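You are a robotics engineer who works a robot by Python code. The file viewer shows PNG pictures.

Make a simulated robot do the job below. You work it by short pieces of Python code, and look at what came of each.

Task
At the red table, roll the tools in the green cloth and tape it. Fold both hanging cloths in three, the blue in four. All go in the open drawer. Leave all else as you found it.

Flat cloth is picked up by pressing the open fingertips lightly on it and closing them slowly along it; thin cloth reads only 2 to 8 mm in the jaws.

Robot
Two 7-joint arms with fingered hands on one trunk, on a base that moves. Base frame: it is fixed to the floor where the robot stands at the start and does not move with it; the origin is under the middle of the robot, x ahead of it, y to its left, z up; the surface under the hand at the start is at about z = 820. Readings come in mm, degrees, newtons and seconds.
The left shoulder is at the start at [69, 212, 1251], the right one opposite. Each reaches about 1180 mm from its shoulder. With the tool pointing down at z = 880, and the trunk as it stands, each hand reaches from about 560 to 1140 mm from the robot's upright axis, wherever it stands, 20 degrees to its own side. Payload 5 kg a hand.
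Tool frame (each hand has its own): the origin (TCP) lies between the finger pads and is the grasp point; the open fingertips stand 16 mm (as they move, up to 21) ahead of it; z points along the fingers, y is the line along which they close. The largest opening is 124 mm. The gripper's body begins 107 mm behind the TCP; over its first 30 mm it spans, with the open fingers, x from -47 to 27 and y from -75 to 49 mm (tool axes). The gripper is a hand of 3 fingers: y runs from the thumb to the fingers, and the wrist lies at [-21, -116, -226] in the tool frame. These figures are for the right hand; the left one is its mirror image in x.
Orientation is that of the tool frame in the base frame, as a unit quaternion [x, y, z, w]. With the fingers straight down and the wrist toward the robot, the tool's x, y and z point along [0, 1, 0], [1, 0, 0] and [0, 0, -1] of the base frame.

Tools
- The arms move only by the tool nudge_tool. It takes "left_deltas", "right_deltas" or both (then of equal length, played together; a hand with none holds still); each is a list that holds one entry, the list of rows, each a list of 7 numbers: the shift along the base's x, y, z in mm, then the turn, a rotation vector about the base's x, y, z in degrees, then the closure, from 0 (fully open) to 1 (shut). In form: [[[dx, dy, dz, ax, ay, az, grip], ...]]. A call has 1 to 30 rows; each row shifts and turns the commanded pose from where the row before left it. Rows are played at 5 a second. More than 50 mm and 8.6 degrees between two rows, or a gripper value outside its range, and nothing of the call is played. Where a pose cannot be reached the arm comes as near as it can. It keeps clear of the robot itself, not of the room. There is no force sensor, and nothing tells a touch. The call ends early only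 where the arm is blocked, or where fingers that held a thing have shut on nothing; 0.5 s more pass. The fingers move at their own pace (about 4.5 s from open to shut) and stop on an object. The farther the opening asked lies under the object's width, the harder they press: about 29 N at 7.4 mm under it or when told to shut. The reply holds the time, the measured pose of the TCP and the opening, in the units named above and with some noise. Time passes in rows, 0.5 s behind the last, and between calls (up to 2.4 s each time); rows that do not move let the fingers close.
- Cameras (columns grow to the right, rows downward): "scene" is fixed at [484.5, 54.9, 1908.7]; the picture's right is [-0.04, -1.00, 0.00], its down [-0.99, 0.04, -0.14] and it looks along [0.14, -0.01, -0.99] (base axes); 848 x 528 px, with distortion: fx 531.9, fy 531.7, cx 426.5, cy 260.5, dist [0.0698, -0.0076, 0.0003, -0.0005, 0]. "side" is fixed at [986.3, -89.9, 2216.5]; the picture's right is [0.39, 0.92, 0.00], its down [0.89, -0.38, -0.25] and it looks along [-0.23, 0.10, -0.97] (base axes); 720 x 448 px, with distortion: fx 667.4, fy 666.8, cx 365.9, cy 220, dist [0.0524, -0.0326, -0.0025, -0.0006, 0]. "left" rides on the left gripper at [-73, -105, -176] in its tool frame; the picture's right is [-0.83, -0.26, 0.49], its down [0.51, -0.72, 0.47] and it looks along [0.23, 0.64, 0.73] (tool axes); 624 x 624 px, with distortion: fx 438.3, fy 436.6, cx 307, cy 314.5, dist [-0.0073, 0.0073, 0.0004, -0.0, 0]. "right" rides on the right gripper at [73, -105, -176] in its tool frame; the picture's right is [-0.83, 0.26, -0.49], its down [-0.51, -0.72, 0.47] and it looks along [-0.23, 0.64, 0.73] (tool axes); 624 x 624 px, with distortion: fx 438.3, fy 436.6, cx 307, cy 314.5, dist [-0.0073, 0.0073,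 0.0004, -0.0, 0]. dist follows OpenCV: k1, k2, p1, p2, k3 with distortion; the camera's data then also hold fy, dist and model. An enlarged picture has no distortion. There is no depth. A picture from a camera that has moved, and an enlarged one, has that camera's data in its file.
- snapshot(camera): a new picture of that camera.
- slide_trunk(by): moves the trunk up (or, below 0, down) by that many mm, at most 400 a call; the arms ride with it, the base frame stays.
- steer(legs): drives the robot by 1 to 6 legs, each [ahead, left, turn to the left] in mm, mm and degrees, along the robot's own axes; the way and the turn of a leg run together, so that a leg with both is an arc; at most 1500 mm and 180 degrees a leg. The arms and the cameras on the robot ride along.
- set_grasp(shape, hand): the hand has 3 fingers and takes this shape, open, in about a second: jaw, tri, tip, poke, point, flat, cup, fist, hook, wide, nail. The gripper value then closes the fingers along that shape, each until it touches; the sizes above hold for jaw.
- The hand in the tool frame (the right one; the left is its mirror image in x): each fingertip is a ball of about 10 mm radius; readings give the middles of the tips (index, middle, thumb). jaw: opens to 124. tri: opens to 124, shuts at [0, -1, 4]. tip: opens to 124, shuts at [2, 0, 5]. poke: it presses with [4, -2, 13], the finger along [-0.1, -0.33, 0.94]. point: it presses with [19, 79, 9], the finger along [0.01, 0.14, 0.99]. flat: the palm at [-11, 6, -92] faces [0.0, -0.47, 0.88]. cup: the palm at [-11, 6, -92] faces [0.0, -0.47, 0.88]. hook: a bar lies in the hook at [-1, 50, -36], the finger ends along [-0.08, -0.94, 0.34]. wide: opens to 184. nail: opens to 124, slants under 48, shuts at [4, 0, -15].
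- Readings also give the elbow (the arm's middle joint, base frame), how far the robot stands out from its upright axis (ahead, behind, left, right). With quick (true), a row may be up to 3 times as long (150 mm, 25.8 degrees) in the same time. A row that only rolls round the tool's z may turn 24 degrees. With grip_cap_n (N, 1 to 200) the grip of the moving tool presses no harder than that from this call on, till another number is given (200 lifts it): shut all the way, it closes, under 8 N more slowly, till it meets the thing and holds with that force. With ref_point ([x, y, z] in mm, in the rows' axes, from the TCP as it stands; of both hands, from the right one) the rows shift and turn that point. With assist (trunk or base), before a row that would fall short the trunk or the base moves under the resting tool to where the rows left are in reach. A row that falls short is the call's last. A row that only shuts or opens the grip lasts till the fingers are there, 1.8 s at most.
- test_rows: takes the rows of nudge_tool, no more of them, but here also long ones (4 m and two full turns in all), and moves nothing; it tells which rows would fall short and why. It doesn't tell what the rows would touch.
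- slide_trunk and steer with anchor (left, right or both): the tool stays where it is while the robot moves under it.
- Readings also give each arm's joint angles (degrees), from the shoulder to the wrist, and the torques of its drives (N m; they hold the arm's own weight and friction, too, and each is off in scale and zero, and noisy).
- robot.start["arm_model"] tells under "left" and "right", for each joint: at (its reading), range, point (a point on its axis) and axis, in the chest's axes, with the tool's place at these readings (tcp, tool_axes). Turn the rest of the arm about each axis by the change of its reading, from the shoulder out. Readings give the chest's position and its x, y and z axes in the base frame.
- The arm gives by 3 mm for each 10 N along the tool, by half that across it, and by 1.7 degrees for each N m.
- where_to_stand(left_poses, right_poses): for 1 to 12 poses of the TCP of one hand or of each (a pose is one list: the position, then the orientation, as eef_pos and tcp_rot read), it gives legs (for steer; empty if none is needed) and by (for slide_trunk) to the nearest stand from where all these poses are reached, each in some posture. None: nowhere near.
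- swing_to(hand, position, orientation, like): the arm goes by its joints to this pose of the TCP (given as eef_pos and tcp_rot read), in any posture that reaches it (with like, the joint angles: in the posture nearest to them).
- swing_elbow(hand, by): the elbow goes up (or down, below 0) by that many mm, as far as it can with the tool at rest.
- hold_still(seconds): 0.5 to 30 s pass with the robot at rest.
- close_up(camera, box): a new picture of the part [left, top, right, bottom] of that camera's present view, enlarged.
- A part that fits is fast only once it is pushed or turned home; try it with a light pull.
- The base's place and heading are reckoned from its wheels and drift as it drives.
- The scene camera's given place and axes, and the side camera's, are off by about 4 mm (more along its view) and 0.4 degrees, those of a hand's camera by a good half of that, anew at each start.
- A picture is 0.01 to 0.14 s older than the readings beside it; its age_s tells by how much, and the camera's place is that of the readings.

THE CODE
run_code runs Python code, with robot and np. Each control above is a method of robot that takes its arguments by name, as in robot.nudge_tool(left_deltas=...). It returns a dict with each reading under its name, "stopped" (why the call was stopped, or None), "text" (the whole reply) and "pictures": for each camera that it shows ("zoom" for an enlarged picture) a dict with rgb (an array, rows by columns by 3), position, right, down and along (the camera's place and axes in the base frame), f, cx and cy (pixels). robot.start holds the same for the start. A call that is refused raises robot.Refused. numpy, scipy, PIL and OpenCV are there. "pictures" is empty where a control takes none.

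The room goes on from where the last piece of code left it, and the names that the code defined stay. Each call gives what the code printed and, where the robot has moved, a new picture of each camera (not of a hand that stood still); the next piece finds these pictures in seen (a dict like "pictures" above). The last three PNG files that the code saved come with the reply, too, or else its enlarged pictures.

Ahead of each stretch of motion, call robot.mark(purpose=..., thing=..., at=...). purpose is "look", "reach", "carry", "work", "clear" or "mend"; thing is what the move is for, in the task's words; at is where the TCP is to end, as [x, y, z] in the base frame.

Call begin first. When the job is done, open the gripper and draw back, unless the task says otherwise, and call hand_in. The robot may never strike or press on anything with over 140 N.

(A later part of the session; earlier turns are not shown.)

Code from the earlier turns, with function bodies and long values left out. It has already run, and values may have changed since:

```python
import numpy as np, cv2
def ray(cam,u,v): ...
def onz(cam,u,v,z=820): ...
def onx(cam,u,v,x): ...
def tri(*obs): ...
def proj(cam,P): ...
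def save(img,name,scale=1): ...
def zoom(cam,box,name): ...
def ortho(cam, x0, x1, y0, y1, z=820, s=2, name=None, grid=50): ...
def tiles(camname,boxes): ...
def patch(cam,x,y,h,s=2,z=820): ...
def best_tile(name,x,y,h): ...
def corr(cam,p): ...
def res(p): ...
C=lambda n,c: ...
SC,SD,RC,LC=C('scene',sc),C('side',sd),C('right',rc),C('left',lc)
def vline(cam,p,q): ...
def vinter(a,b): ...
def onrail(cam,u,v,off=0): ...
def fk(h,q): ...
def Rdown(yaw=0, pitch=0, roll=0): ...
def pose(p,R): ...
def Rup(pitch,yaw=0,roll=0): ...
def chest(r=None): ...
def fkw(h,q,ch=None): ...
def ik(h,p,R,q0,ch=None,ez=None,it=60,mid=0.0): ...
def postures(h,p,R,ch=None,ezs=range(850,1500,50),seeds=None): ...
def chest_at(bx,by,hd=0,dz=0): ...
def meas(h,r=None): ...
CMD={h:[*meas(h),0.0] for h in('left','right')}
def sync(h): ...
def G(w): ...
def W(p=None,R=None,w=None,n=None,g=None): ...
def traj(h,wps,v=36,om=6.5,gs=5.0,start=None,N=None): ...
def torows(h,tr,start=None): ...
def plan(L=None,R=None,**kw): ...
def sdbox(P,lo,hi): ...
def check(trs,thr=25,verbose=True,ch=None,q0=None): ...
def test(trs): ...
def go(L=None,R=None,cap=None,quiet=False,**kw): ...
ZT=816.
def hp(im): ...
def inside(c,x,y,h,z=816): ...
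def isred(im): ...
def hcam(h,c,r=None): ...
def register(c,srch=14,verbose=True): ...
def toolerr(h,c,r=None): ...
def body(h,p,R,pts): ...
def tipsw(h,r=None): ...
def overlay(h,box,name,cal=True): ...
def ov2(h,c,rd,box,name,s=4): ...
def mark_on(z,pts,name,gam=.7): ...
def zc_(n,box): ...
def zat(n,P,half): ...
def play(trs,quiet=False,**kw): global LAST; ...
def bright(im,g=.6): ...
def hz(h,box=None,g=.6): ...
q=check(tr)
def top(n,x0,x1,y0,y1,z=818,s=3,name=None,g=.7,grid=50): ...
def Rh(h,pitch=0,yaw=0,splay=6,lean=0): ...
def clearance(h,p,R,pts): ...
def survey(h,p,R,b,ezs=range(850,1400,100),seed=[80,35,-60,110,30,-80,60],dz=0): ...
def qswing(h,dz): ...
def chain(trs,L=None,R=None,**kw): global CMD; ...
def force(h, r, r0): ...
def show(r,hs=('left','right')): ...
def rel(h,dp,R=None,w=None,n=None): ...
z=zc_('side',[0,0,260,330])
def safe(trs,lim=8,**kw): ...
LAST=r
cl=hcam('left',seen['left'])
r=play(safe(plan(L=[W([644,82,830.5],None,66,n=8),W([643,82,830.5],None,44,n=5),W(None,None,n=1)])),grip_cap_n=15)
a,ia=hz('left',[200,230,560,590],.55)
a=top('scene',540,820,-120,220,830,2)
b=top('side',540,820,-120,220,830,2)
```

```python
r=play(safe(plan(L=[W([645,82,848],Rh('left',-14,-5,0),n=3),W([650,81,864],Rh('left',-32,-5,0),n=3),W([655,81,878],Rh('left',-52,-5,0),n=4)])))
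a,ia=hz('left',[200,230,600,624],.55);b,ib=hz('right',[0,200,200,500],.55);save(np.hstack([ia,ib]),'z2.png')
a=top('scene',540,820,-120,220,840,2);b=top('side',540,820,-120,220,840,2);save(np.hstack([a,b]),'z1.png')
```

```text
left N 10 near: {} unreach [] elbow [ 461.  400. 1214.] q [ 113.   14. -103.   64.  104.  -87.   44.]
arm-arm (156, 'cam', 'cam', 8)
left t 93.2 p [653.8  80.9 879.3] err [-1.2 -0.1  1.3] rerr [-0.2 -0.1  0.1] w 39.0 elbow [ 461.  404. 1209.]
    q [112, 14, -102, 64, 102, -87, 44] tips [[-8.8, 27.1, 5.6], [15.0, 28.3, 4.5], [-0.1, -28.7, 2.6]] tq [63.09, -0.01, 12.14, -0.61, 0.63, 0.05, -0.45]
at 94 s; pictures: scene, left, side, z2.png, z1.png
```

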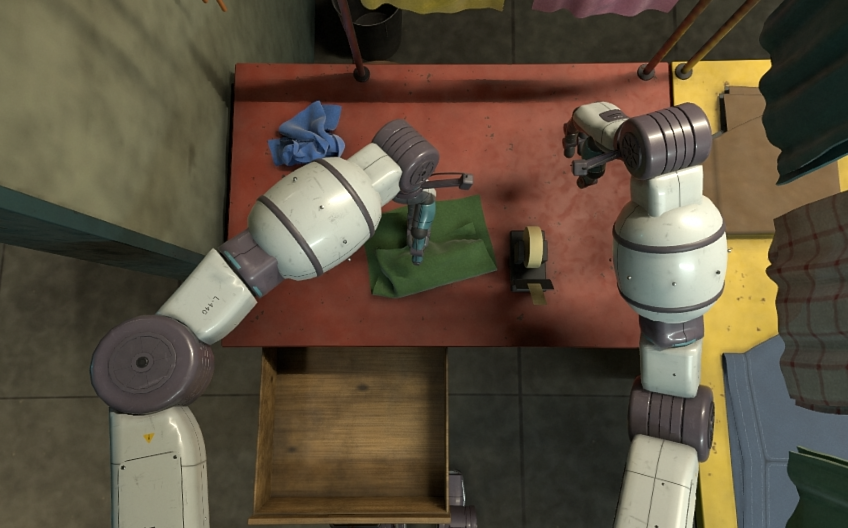

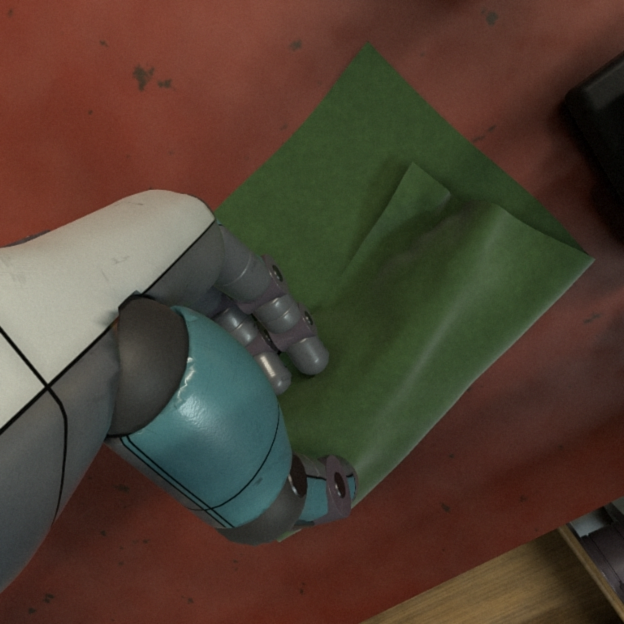

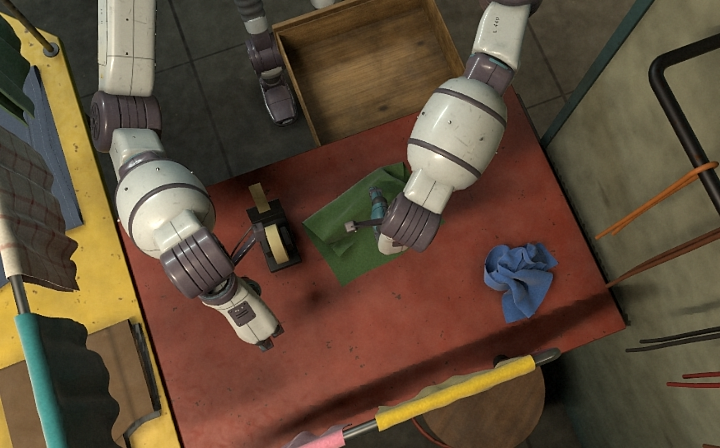

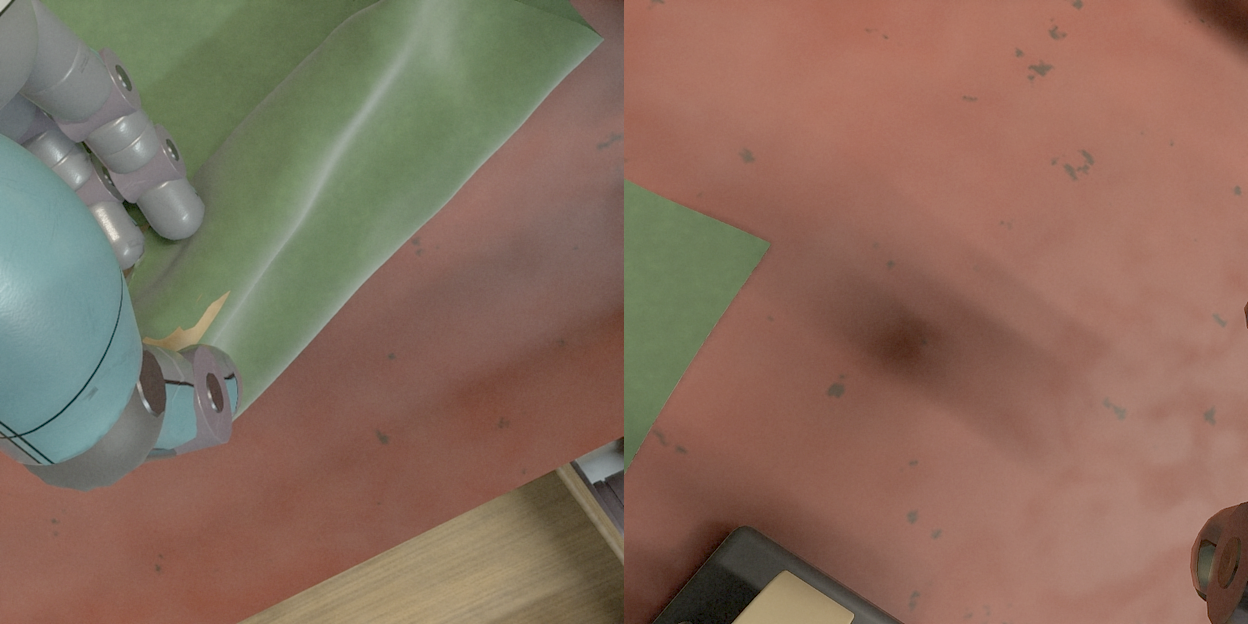

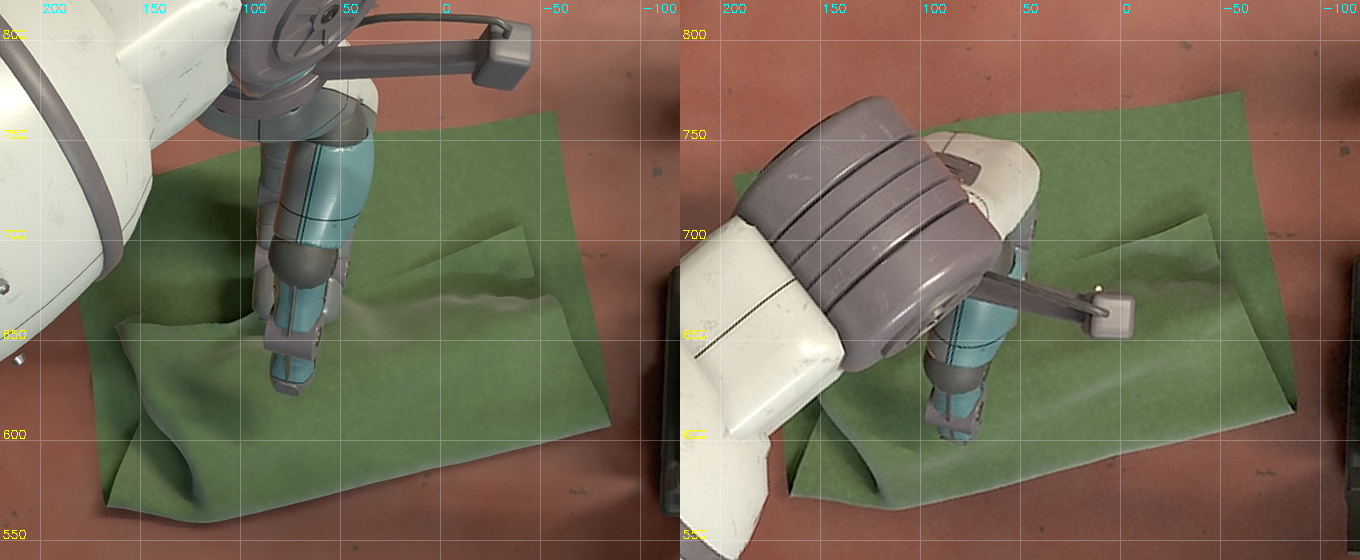

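```python
a,ia=hz('left',[220,340,420,540],.55);b,ib=hz('left',[224,120,624,520],.55);save(np.hstack([ia,ib]),'z2.png')
a=top('scene',540,800,-120,220,830,2.2);b=top('side',540,800,-120,220,830,2.2);save(np.hstack([a,b]),'z1.png')
```

```text
at 94 s; pictures: z2.png, z1.png
```

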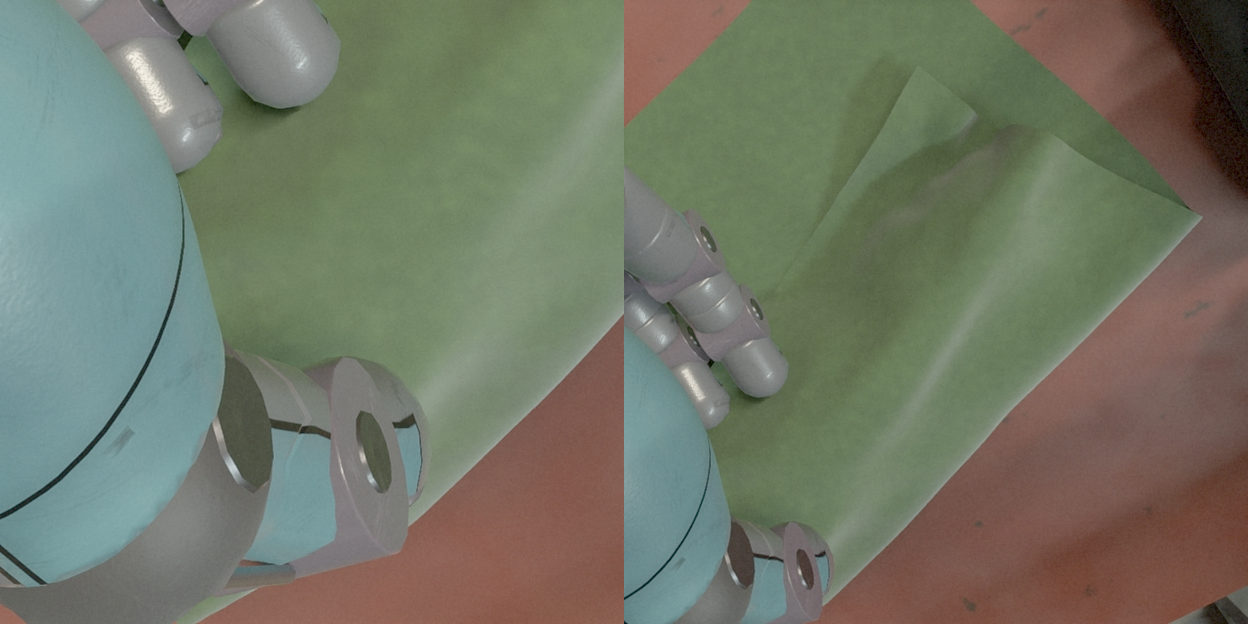

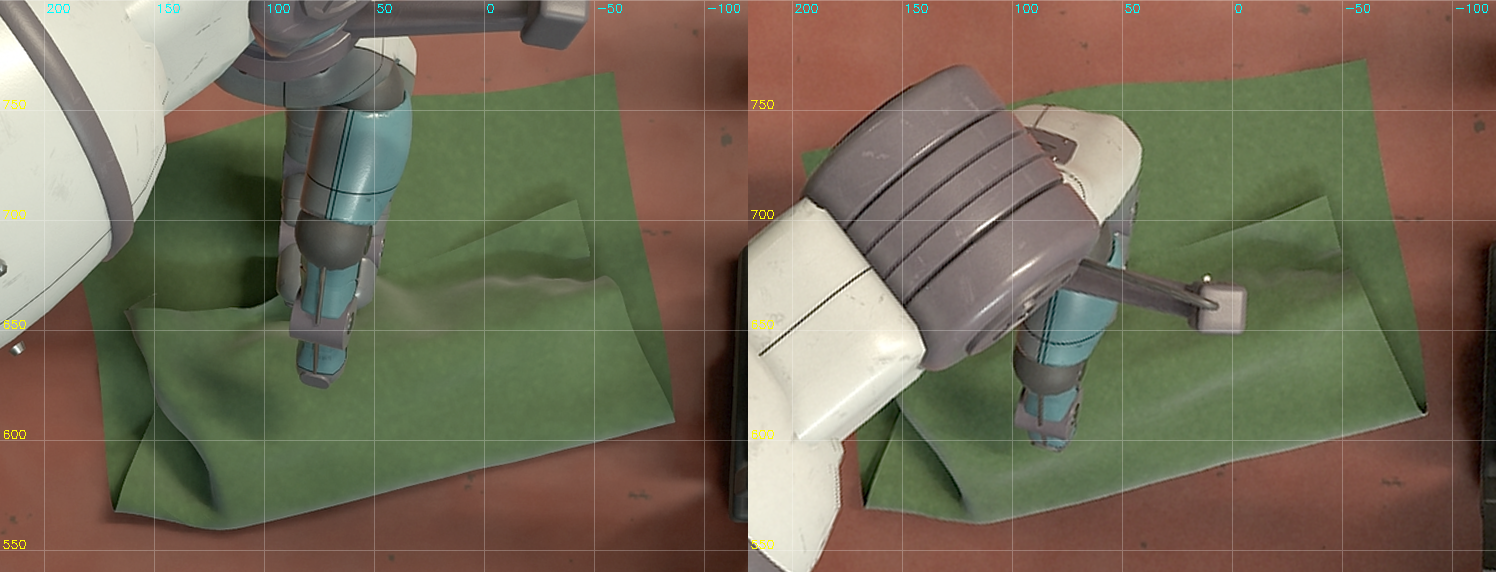

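```python
import matplotlib
matplotlib.use('Agg')
import matplotlib.cm as cm
def grab(n,x0,x1,y0,y1,z0,z1,reps=2):
    c={'scene':SC,'side':SD}.get(n) or hcam(n,robot.snapshot(camera=n)['pictures'][n])
    uv=proj(c,[[x,y,z] for x in(x0,x1) for y in(y0,y1) for z in(z0,z1)]);H,Wd=c['rgb'].shape[:2]
    box=[int(max(0,uv[:,0].min()-2)),int(max(0,uv[:,1].min()-2)),int(min(Wd,uv[:,0].max()+2)),int(min(H,uv[:,1].max()+2))]
    zs=[zc_(n,box) for _ in range(reps)];z=dict(zs[0]);z['rgb']=np.mean([k['rgb'].astype(np.float32) for k in zs],0);return z
def hmap(x0,x1,y0,y1,z0=810,z1=870,cams=('scene','side'),s=1.5,win=5,name='z3.png',step=1.0,thr=.35):
    Z=[grab(n,x0,x1,y0,y1,z0,z1) for n in cams]
    for z in Z:z['rgb']=np.log(z['rgb'].sum(2)+10).astype(np.float32)
    zs=np.arange(z0,z1+.1,step);V=[]
    for zz in zs:
        I=[]
        for z in Z:
            g=ortho(z,x0,x1,y0,y1,zz,s,None,0);g=cv2.GaussianBlur(g,(0,0),.6*s)-cv2.GaussianBlur(g,(0,0),2.2*s)
            g=g/np.sqrt(cv2.GaussianBlur(g*g,(0,0),2*s)+1e-6);I.append(g)
        B=lambda a:cv2.GaussianBlur(a,(0,0),win*s)
        V.append(B(I[0]*I[1])/np.sqrt(B(I[0]**2)*B(I[1]**2)+1e-9))
    V=np.array(V);Hh=zs[V.argmax(0)];q=V.max(0)
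    im=(cm.turbo((Hh-z0)/(z1-z0))[...,:3]*255).astype(np.uint8);im[q<thr]=0;im=cv2.resize(im,None,fx=2/s*1.2,fy=2/s*1.2,interpolation=cv2.INTER_NEAREST)
    k=2.4
    for x in range(int(np.ceil(x0/25))*25,int(x1),25):
        for y in range(int(np.ceil(y0/25))*25,int(y1),25):
            i,j=min(int((x1-x)*s),Hh.shape[0]-1),min(int((y1-y)*s),Hh.shape[1]-1)
            if q[i,j]>thr:cv2.putText(im,str(int(Hh[i,j]-ZT)),(int((y1-y)*k)-6,int((x1-x)*k)+4),0,.4,(255,255,255),1)
    for x in range(int(np.ceil(x0/50))*50,int(x1),50):cv2.putText(im,str(x),(0,int((x1-x)*k)+4),0,.4,(255,255,0),1)
    for y in range(int(np.ceil(y0/50))*50,int(y1),50):cv2.putText(im,str(y),(int((y1-y)*k)-8,10),0,.4,(0,255,255),1)
    if name:save(im,name)
    return Hh,q,im
Hh,q,im=hmap(540,790,-110,210)
print(np.percentile(q,[10,50,90]))
```

```text
Traceback (most recent call last):
  File "code59", line 2, in <module>
    import matplotlib
ModuleNotFoundError: No module named 'matplotlib'
at 94 s; pictures: none, as the robot has not moved
```

```python
def grab(n,x0,x1,y0,y1,z0,z1,reps=2):
    c={'scene':SC,'side':SD}.get(n) or hcam(n,robot.snapshot(camera=n)['pictures'][n])
    uv=proj(c,[[x,y,z] for x in(x0,x1) for y in(y0,y1) for z in(z0,z1)]);H,Wd=c['rgb'].shape[:2]
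    box=[int(max(0,uv[:,0].min()-2)),int(max(0,uv[:,1].min()-2)),int(min(Wd,uv[:,0].max()+2)),int(min(H,uv[:,1].max()+2))]
    zs=[zc_(n,box) for _ in range(reps)];z=dict(zs[0]);z['rgb']=np.mean([k['rgb'].astype(np.float32) for k in zs],0);return z
def hmap(x0,x1,y0,y1,z0=810,z1=870,cams=('scene','side'),s=1.5,win=5,name='z3.png',step=1.0,thr=.35,k=2.4):
    Z=[grab(n,x0,x1,y0,y1,z0,z1) for n in cams]
    for z in Z:z['rgb']=np.log(z['rgb'].sum(2)+10).astype(np.float32)
    zs=np.arange(z0,z1+.1,step);V=[]
    for zz in zs:
        I=[]
        for z in Z:
            g=ortho(z,x0,x1,y0,y1,zz,s,None,0);g=cv2.GaussianBlur(g,(0,0),.6*s)-cv2.GaussianBlur(g,(0,0),2.2*s)
            g=g/np.sqrt(cv2.GaussianBlur(g*g,(0,0),2*s)+1e-6);I.append(g)
        B=lambda a:cv2.GaussianBlur(a,(0,0),win*s)
        V.append(B(I[0]*I[1])/np.sqrt(B(I[0]**2)*B(I[1]**2)+1e-9))
    V=np.array(V);Hh=zs[V.argmax(0)];q=V.max(0)
    im=cv2.applyColorMap(((Hh-z0)/(z1-z0)*255).astype(np.uint8),cv2.COLORMAP_TURBO)[...,::-1].copy();im[q<thr]=0;im=cv2.resize(im,None,fx=k/s,fy=k/s,interpolation=cv2.INTER_NEAREST)
    gs=15 if k>=2.4 else 25
    for x in range(int(np.ceil(x0/gs))*gs,int(x1),gs):
        for y in range(int(np.ceil(y0/gs))*gs,int(y1),gs):
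            i,j=min(int((x1-x)*s),Hh.shape[0]-1),min(int((y1-y)*s),Hh.shape[1]-1)
            if q[i,j]>thr:cv2.putText(im,str(int(Hh[i,j]-ZT)),(int((y1-y)*k)-6,int((x1-x)*k)+4),0,.38,(255,255,255) if Hh[i,j]<z0+.25*(z1-z0) or Hh[i,j]>z0+.75*(z1-z0) else (0,0,0),1)
    for x in range(int(np.ceil(x0/50))*50,int(x1),50):cv2.putText(im,str(x),(0,int((x1-x)*k)+4),0,.45,(255,255,0),1)
    for y in range(int(np.ceil(y0/50))*50,int(y1),50):cv2.putText(im,str(y),(int((y1-y)*k)-8,10),0,.45,(0,255,255),1)
    if name:save(im,name)
    return Hh,q,im
Hh,q,im=hmap(540,790,-110,210,k=3)
print(np.percentile(q,[10,50,90]))
```

```text
[0.14255723 0.33177054 0.74921356]
at 94 s; pictures: z3.png
```

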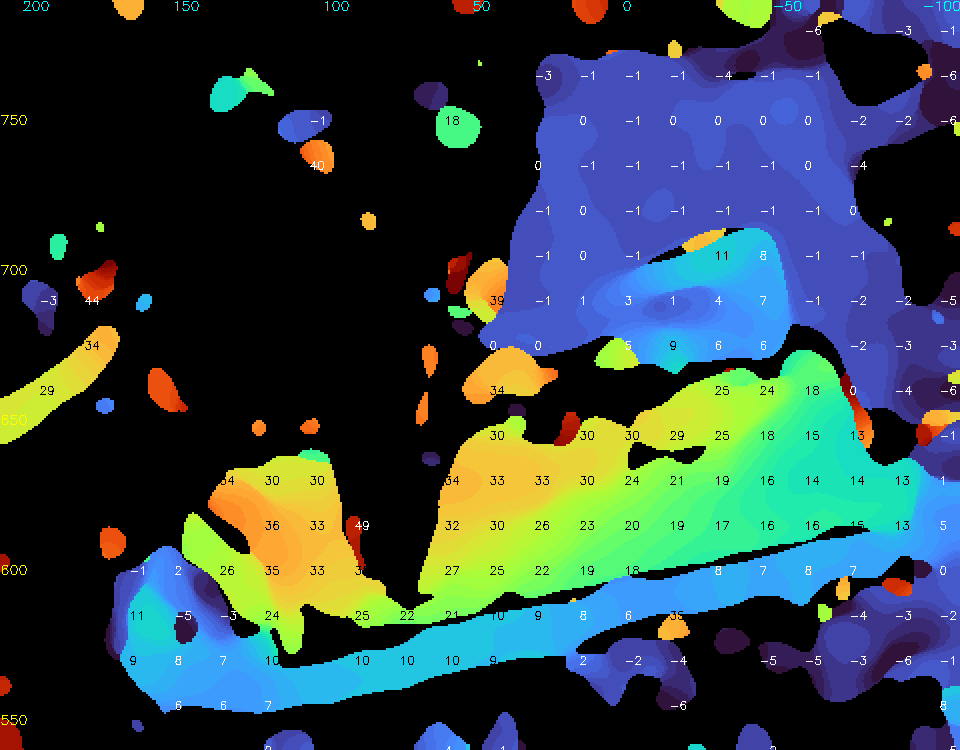

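```python
robot.mark(purpose='look',thing='green cloth with the tools (after the slip)',at=[720,250,900])
r=play(safe(plan(L=[W([675,100,905],Rh('left',-40,-2,0),30,n=3),W([715,250,905],Rh('left',-8,10,0),14,n=7)])))
a=top('scene',530,800,-120,220,830,2.2);b=top('side',530,800,-120,220,830,2.2);save(np.hstack([a,b]),'z1.png')
Hh,q,im=hmap(540,790,-110,210,k=3,win=3.5,thr=.3)
```

```text
left N 10 near: {} unreach [] elbow [ 380.  600. 1274.] q [ 121.   39. -110.   99.   61.  -65.   80.]
arm-arm (152, 'cam', 'cam', 1)
left t 96.9 p [714.4 251.1 906.5] err [-0.6  1.1  1.5] rerr [ 0.  -0.  -0.2] w 14.3 elbow [ 380.  600. 1279.]
    q [122, 39, -111, 99, 62, -64, 80] tips [[-8.2, 16.4, 5.0], [15.9, 17.3, 4.3], [-0.3, -16.5, 3.0]] tq [53.02, -2.02, 14.08, -1.62, -0.52, 0.35, -0.29]
at 97 s; pictures: scene, left, side, z1.png, z3.png
```

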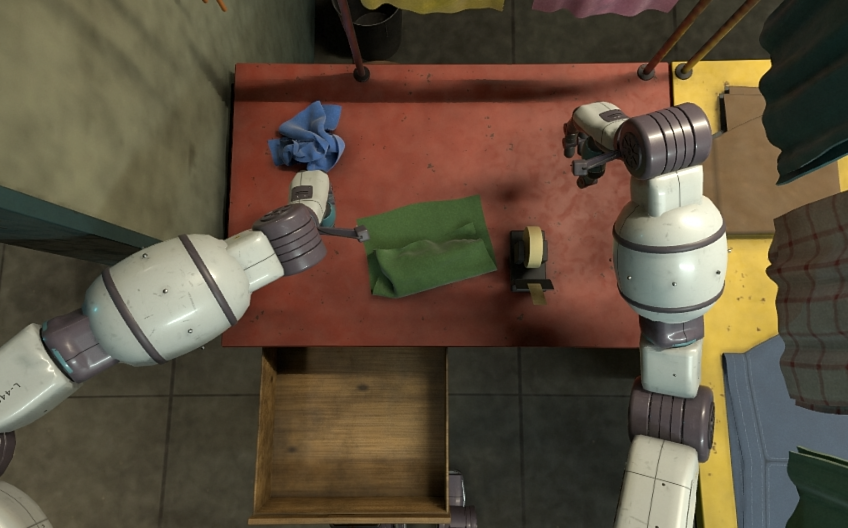

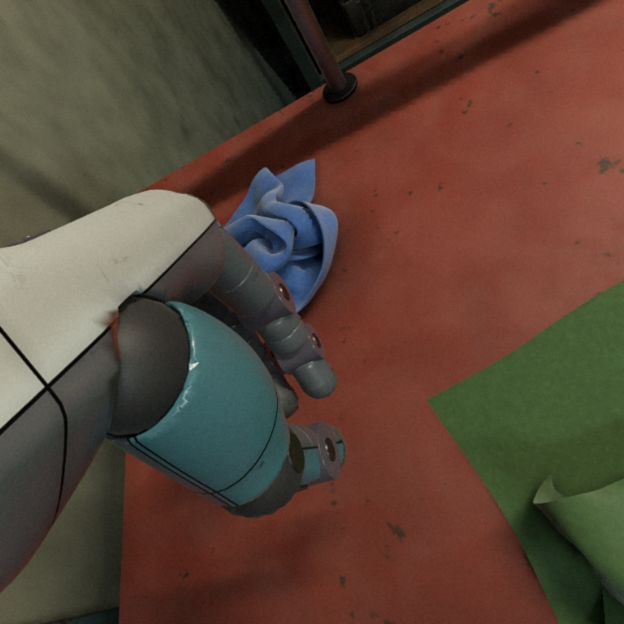

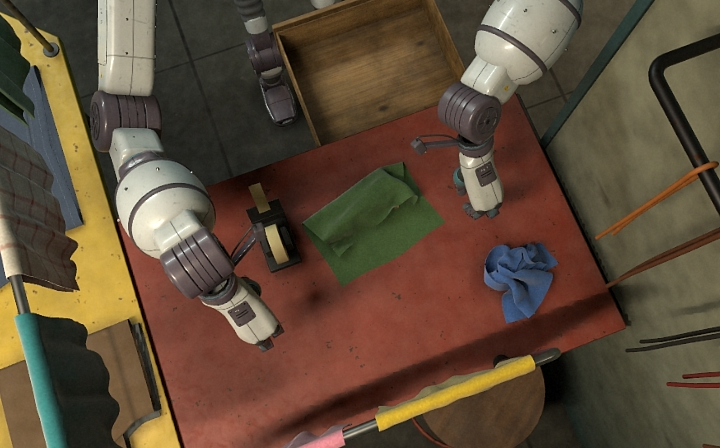

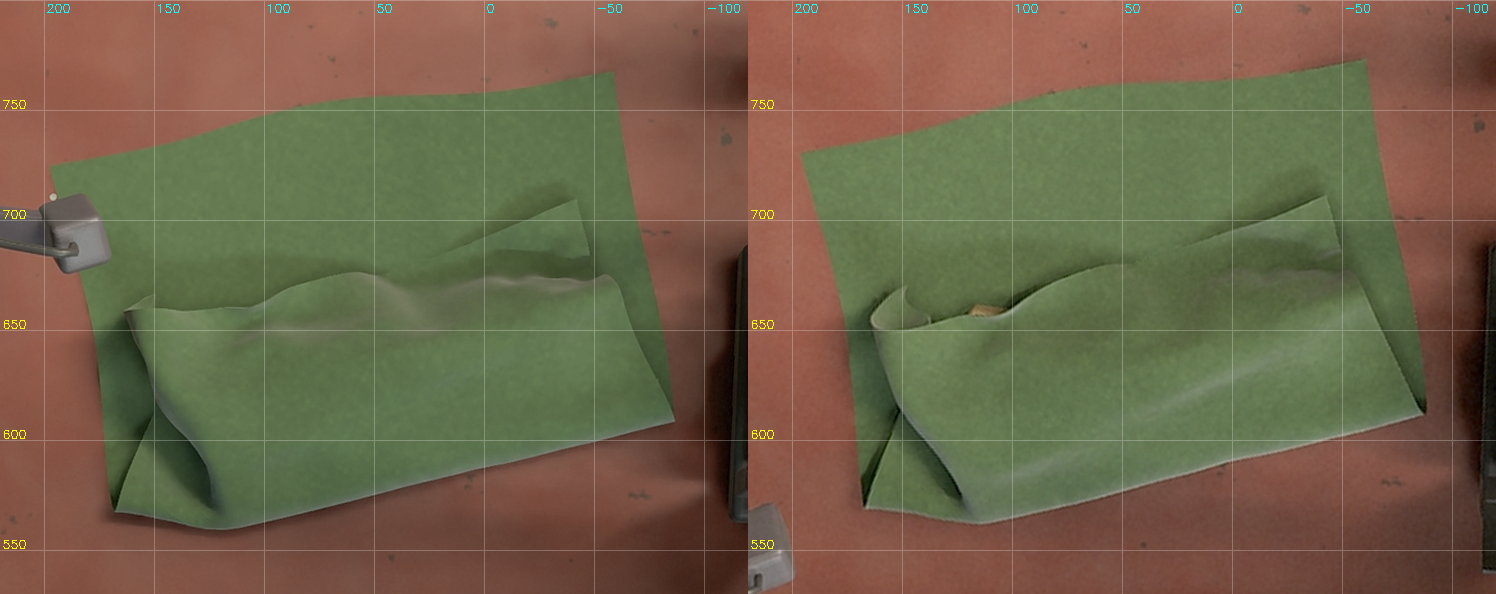

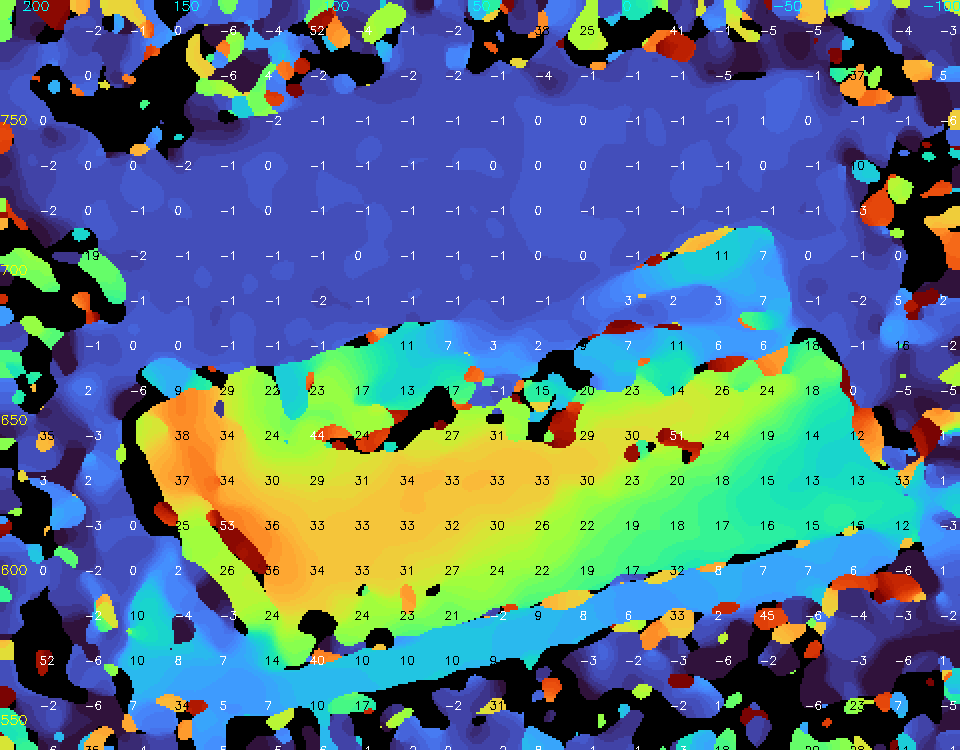

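```python
Rp=Rh('left',-25,12,0)
robot.mark(purpose='mend',thing='green cloth (push the tools snug into the fold)',at=[590,66,851])
r=play(safe(plan(L=[W([675,130,900],Rh('left',-20,12,0),55,n=8),W([657,80,875],Rp,70,n=4),W([655,79,850.5],None,n=3)])))
r=play(safe(plan(L=[W([610,70,850.5],None,n=8)])))
a=top('scene',510,800,-120,220,830,2.2);b=top('side',510,800,-120,220,830,2.2);save(np.hstack([a,b]),'z1.png')
```

```text
left N 15 near: {} unreach [] elbow [ 445.  472. 1238.] q [ 116.   22. -108.   89.   77.  -70.   83.]
arm-arm (160, 'cam', 'cam', 10)
left t 100.4 p [653.9  80.1 851.9] err [-1.1  1.1  1.4] rerr [ 0.2 -0.1 -0.1] w 68.4 elbow [ 445.  474. 1236.]
    q [116, 22, -107, 90, 77, -71, 83] tips [[-9.1, 44.1, 5.3], [15.9, 44.6, 4.6], [0.1, -46.4, 4.4]] tq [57.23, -0.5, 13.68, -1.05, -0.11, 0.33, -0.35]
left N 8 near: {} unreach [] elbow [ 442.  482. 1238.] q [ 116.   24. -108.   97.   75.  -72.   89.]
arm-arm (175, 'cam', 'cam', 0)
left t 102.2 p [608.7  70.8 852. ] err [-1.3  0.8  1.5] rerr [ 0.3 -0.3 -0.1] w 68.4 elbow [ 442.  482. 1239.]
    q [116, 24, -108, 97, 75, -72, 90] tips [[-8.5, 45.5, 5.1], [15.9, 44.6, 4.6], [0.1, -46.4, 4.4]] tq [54.7, 0.3, 14.03, -0.74, -0.03, 0.15, -0.36]
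at 102 s; pictures: scene, left, side, z1.png
```

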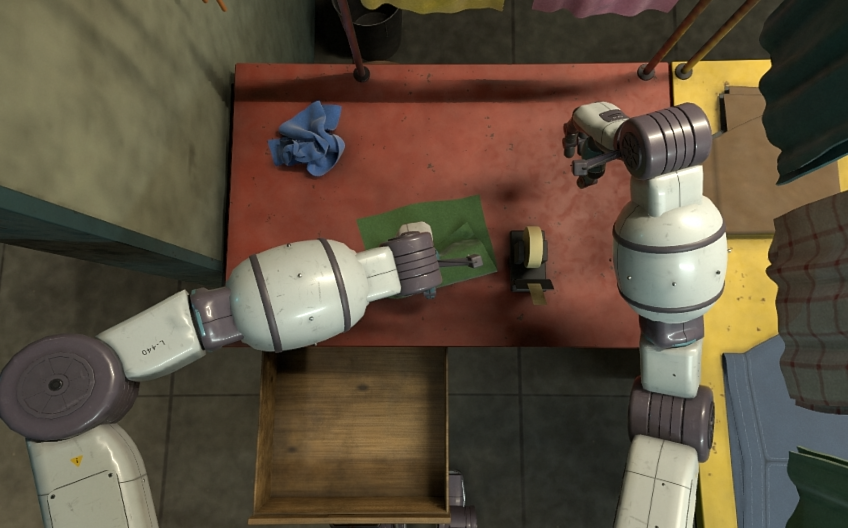

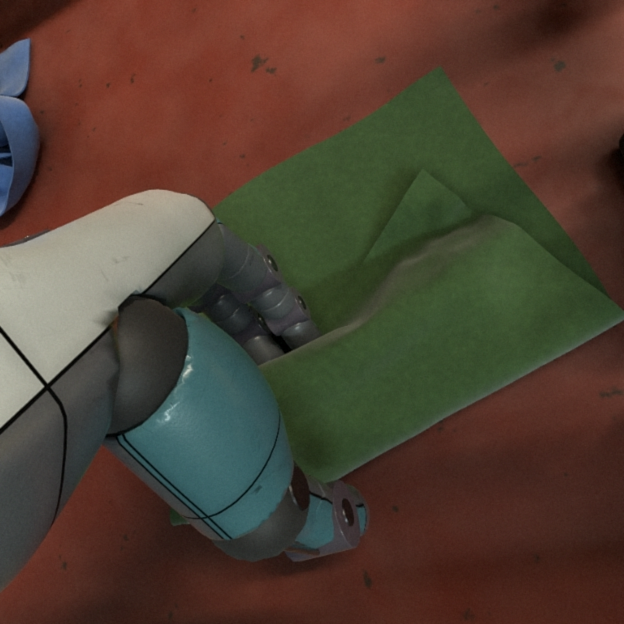

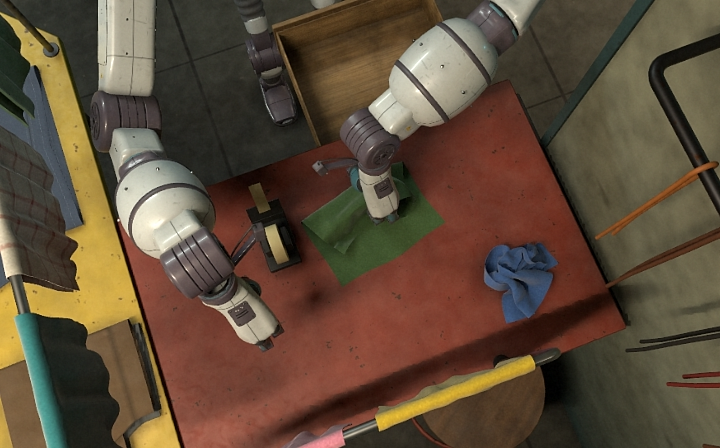

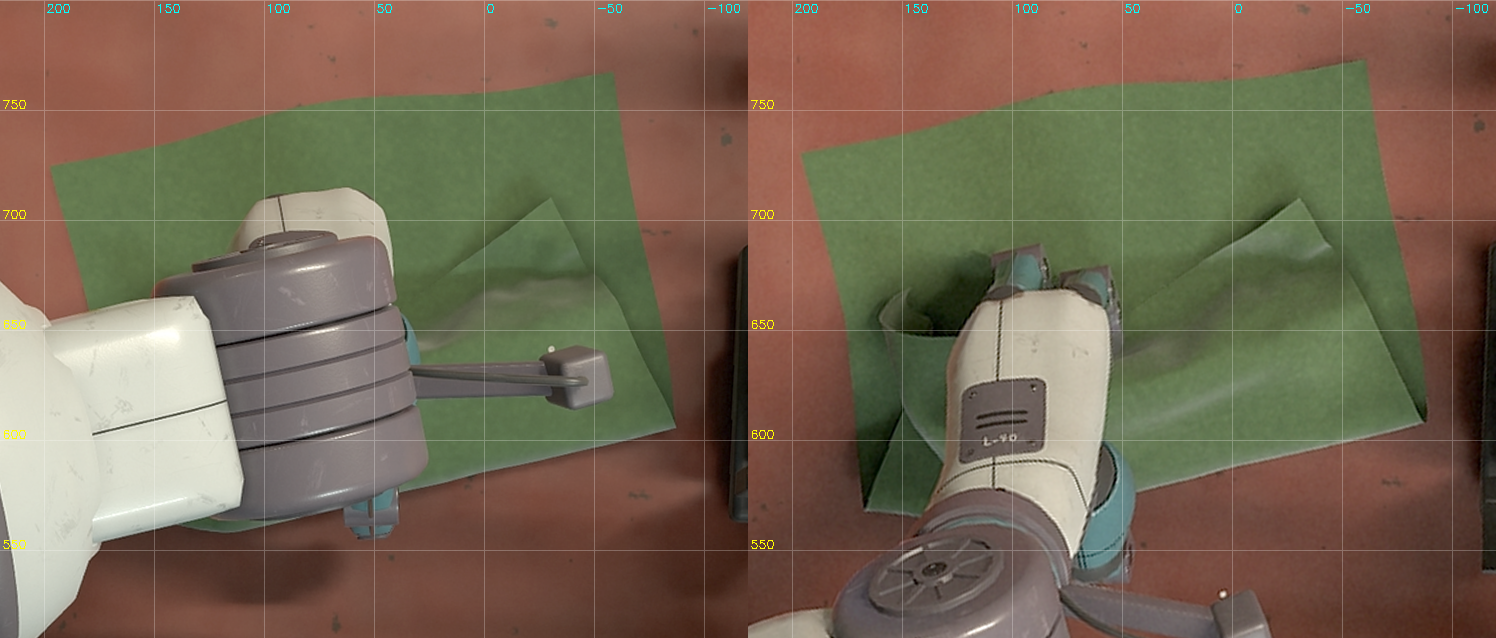

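```python
r=play(safe(plan(L=[W([574,62,850.5],Rh('left',-25,10,0),n=8)])))
a=top('scene',490,800,-120,220,830,2.2);b=top('side',490,800,-120,220,830,2.2);save(np.hstack([a,b]),'z1.png')
```

```text
left N 8 near: {} unreach [] elbow [ 440.  486. 1239.] q [ 116.   24. -108.  102.   73.  -72.   92.]
arm-arm (182, 'cam', 'fore', 7)
left t 104.4 p [573.   62.8 852.5] err [-1.   0.8  2. ] rerr [-0.1  0.1  0.2] w 68.6 elbow [ 440.  486. 1242.]
    q [116, 24, -108, 102, 74, -72, 92] tips [[-8.5, 45.5, 5.1], [15.9, 44.6, 4.6], [0.1, -46.4, 4.4]] tq [52.77, -0.86, 13.94, 0.26, 0.0, 0.15, -0.36]
at 104 s; pictures: scene, left, side, z1.png
```

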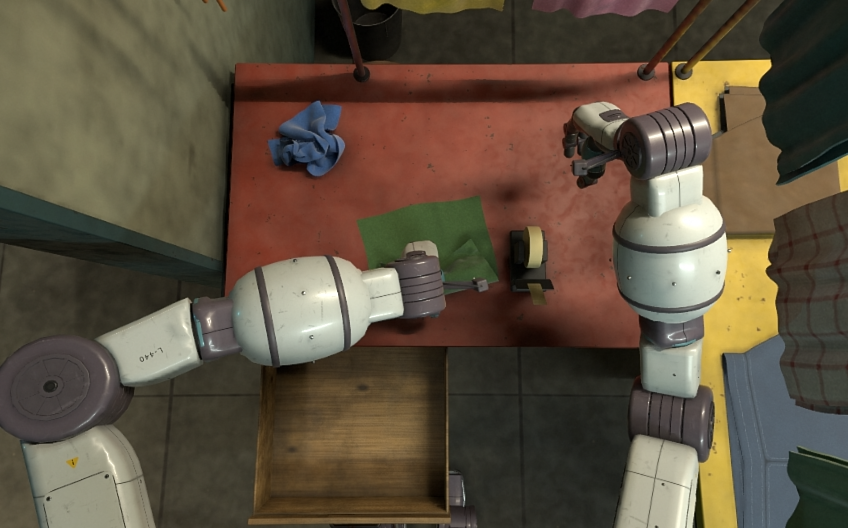

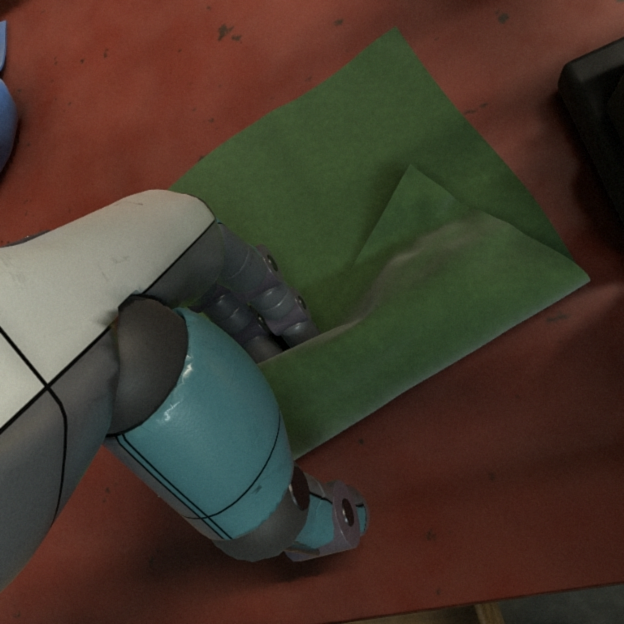

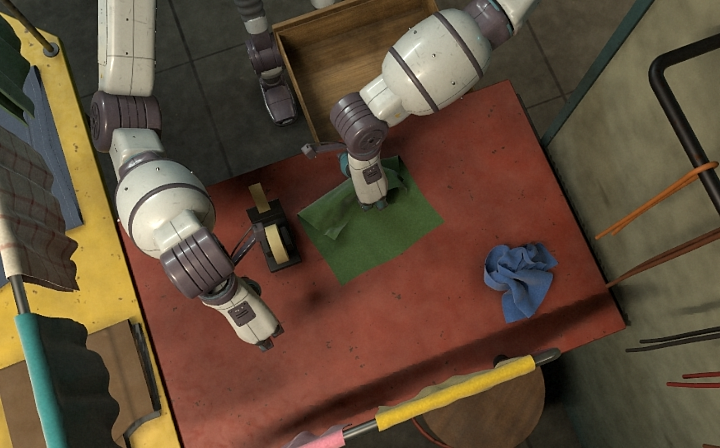

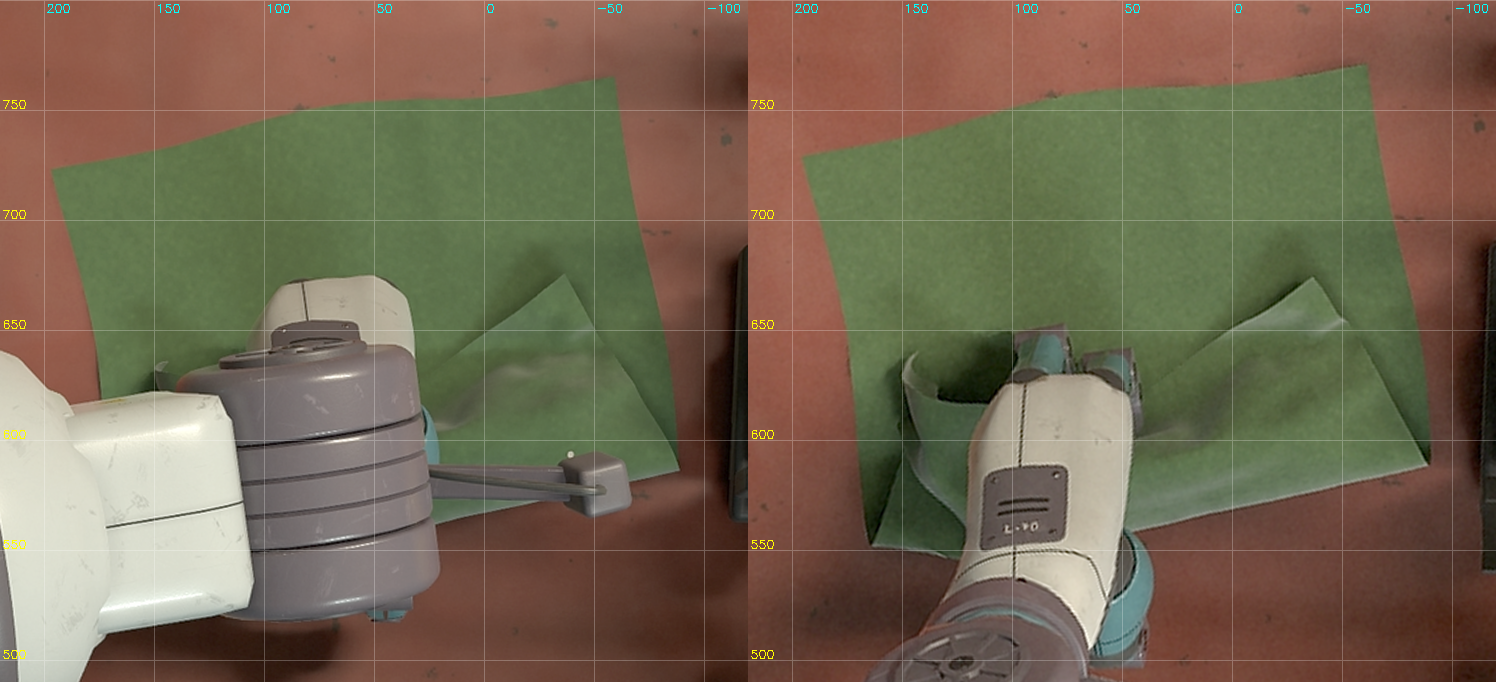

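```python
r=play(safe(plan(L=[W([556,57,850.5],Rh('left',-25,8,0),n=5)])))
a=top('scene',490,800,-120,220,830,2.2);b=top('side',490,800,-120,220,830,2.2);save(np.hstack([a,b]),'z1.png')
Hh,q,im=hmap(510,700,-110,210,k=3,win=3.5,thr=.3,cams=('left','side'))
```

```text
left N 5 near: {} unreach [] elbow [ 441.  485. 1242.] q [ 116.   24. -108.  104.   73.  -72.   93.]
arm-arm (178, 'cam', 'fore', 4)
left t 105.8 p [554.8  58.5 852.1] err [-1.2  1.5  1.6] rerr [-0.1  0.1  0.2] w 68.6 elbow [ 440.  487. 1244.]
    q [116, 24, -109, 104, 73, -72, 93] tips [[-8.5, 45.5, 5.1], [15.9, 44.6, 4.6], [0.1, -46.4, 4.4]] tq [52.98, -0.56, 13.84, 0.41, 0.0, 0.19, -0.4]
at 106 s; pictures: scene, left, side, z1.png, z3.png
```

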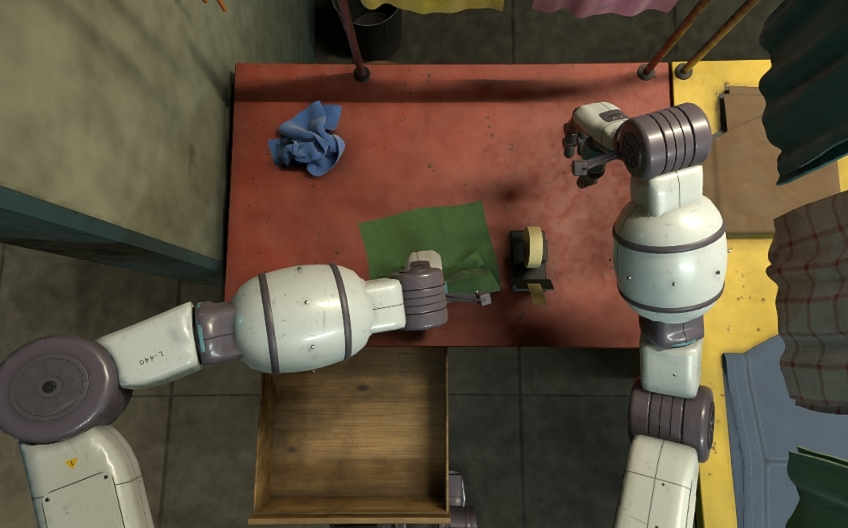

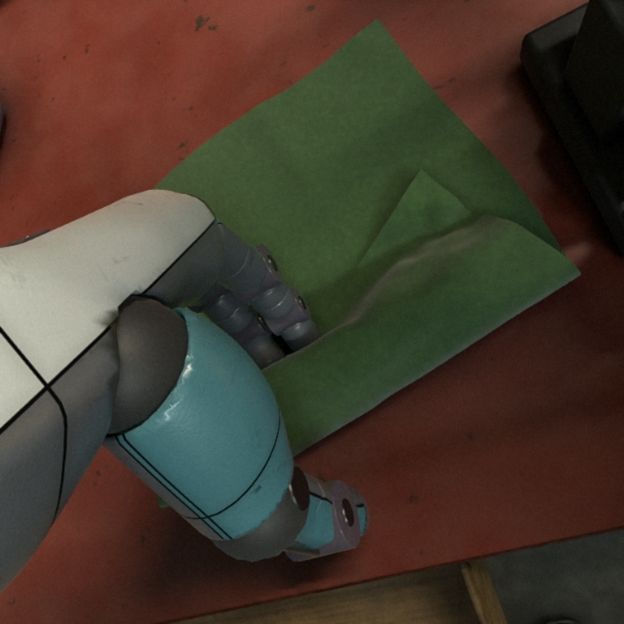

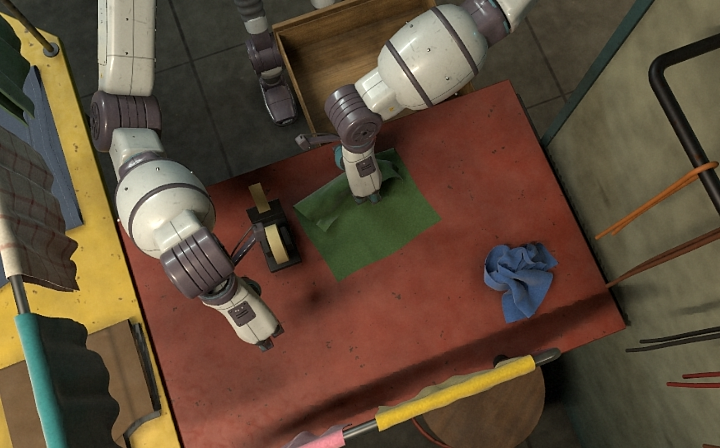

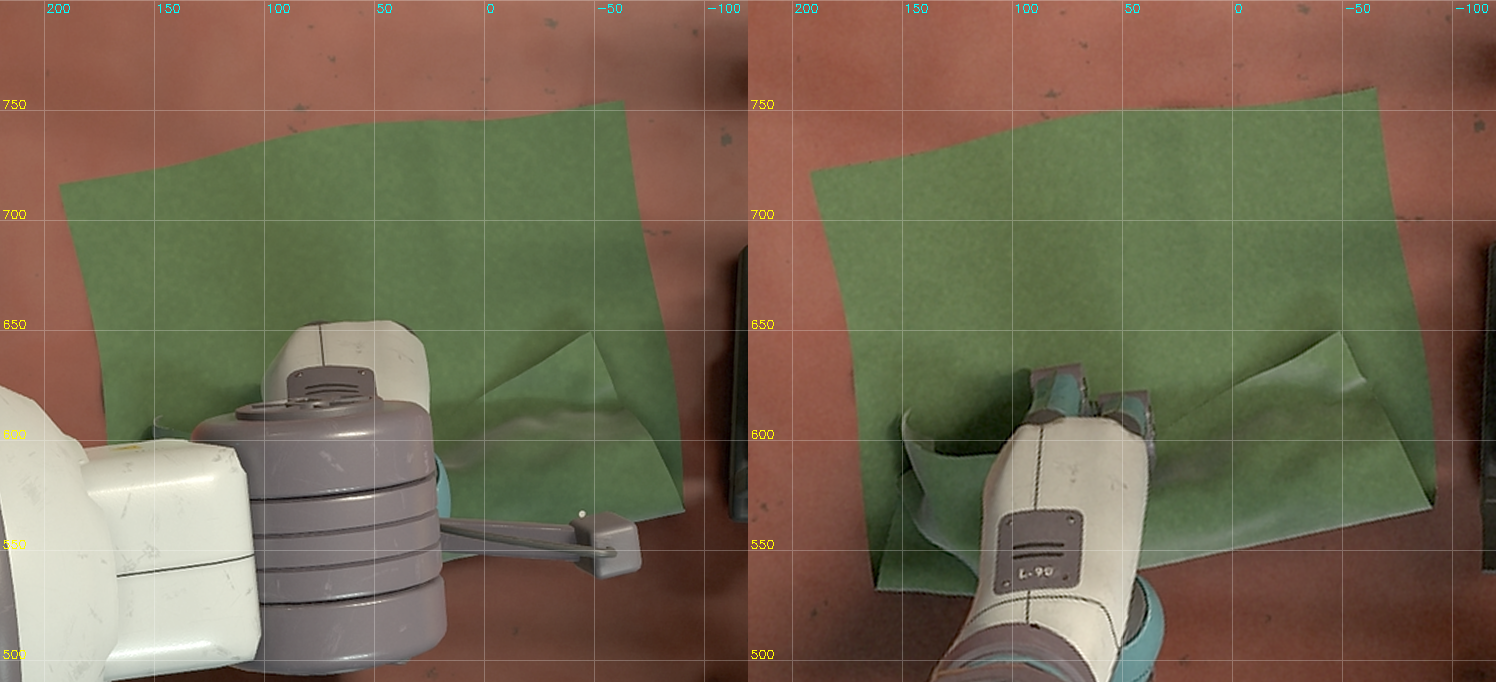

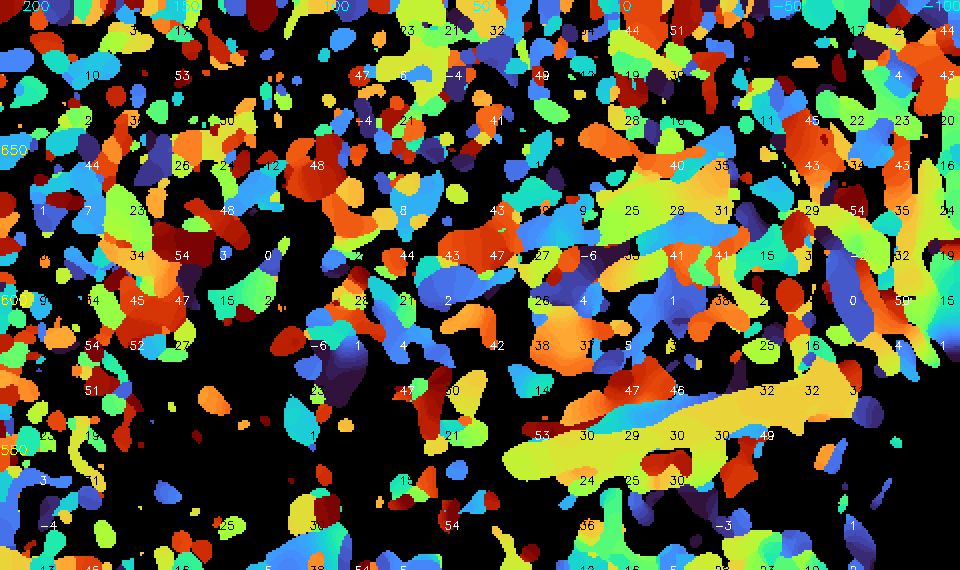

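```python
robot.mark(purpose='clear',thing='green cloth',at=[700,175,890])
r=play(safe(plan(L=[W([570,59,853],None,n=2),W([595,70,885],Rh('left',-24,8,0),60,n=3),W([700,175,890],Rh('left',-20,9,0),48,n=5)])))
a=top('scene',490,800,-120,220,830,2.2);b=top('side',490,800,-120,220,830,2.2);save(np.hstack([a,b]),'z1.png')
Hh,q,im=hmap(510,700,-110,210,k=3,win=3.5,thr=.3)
```

```text
left N 10 near: {} unreach [] elbow [ 418.  538. 1264.] q [ 119.   31. -108.   91.   75.  -68.   74.]
arm-arm (178, 'cam', 'fore', 3)
left t 108.5 p [698.7 175.5 891.3] err [-1.3  0.5  1.3] rerr [-0.1  0.1  0.1] w 46.8 elbow [ 417.  540. 1261.]
    q [119, 31, -107, 91, 75, -69, 74] tips [[-8.7, 32.8, 5.0], [16.6, 33.3, 5.2], [0.5, -32.8, 4.5]] tq [57.78, -0.49, 13.93, -0.98, -0.2, 0.35, -0.35]
at 108 s; pictures: scene, left, side, z1.png, z3.png
```

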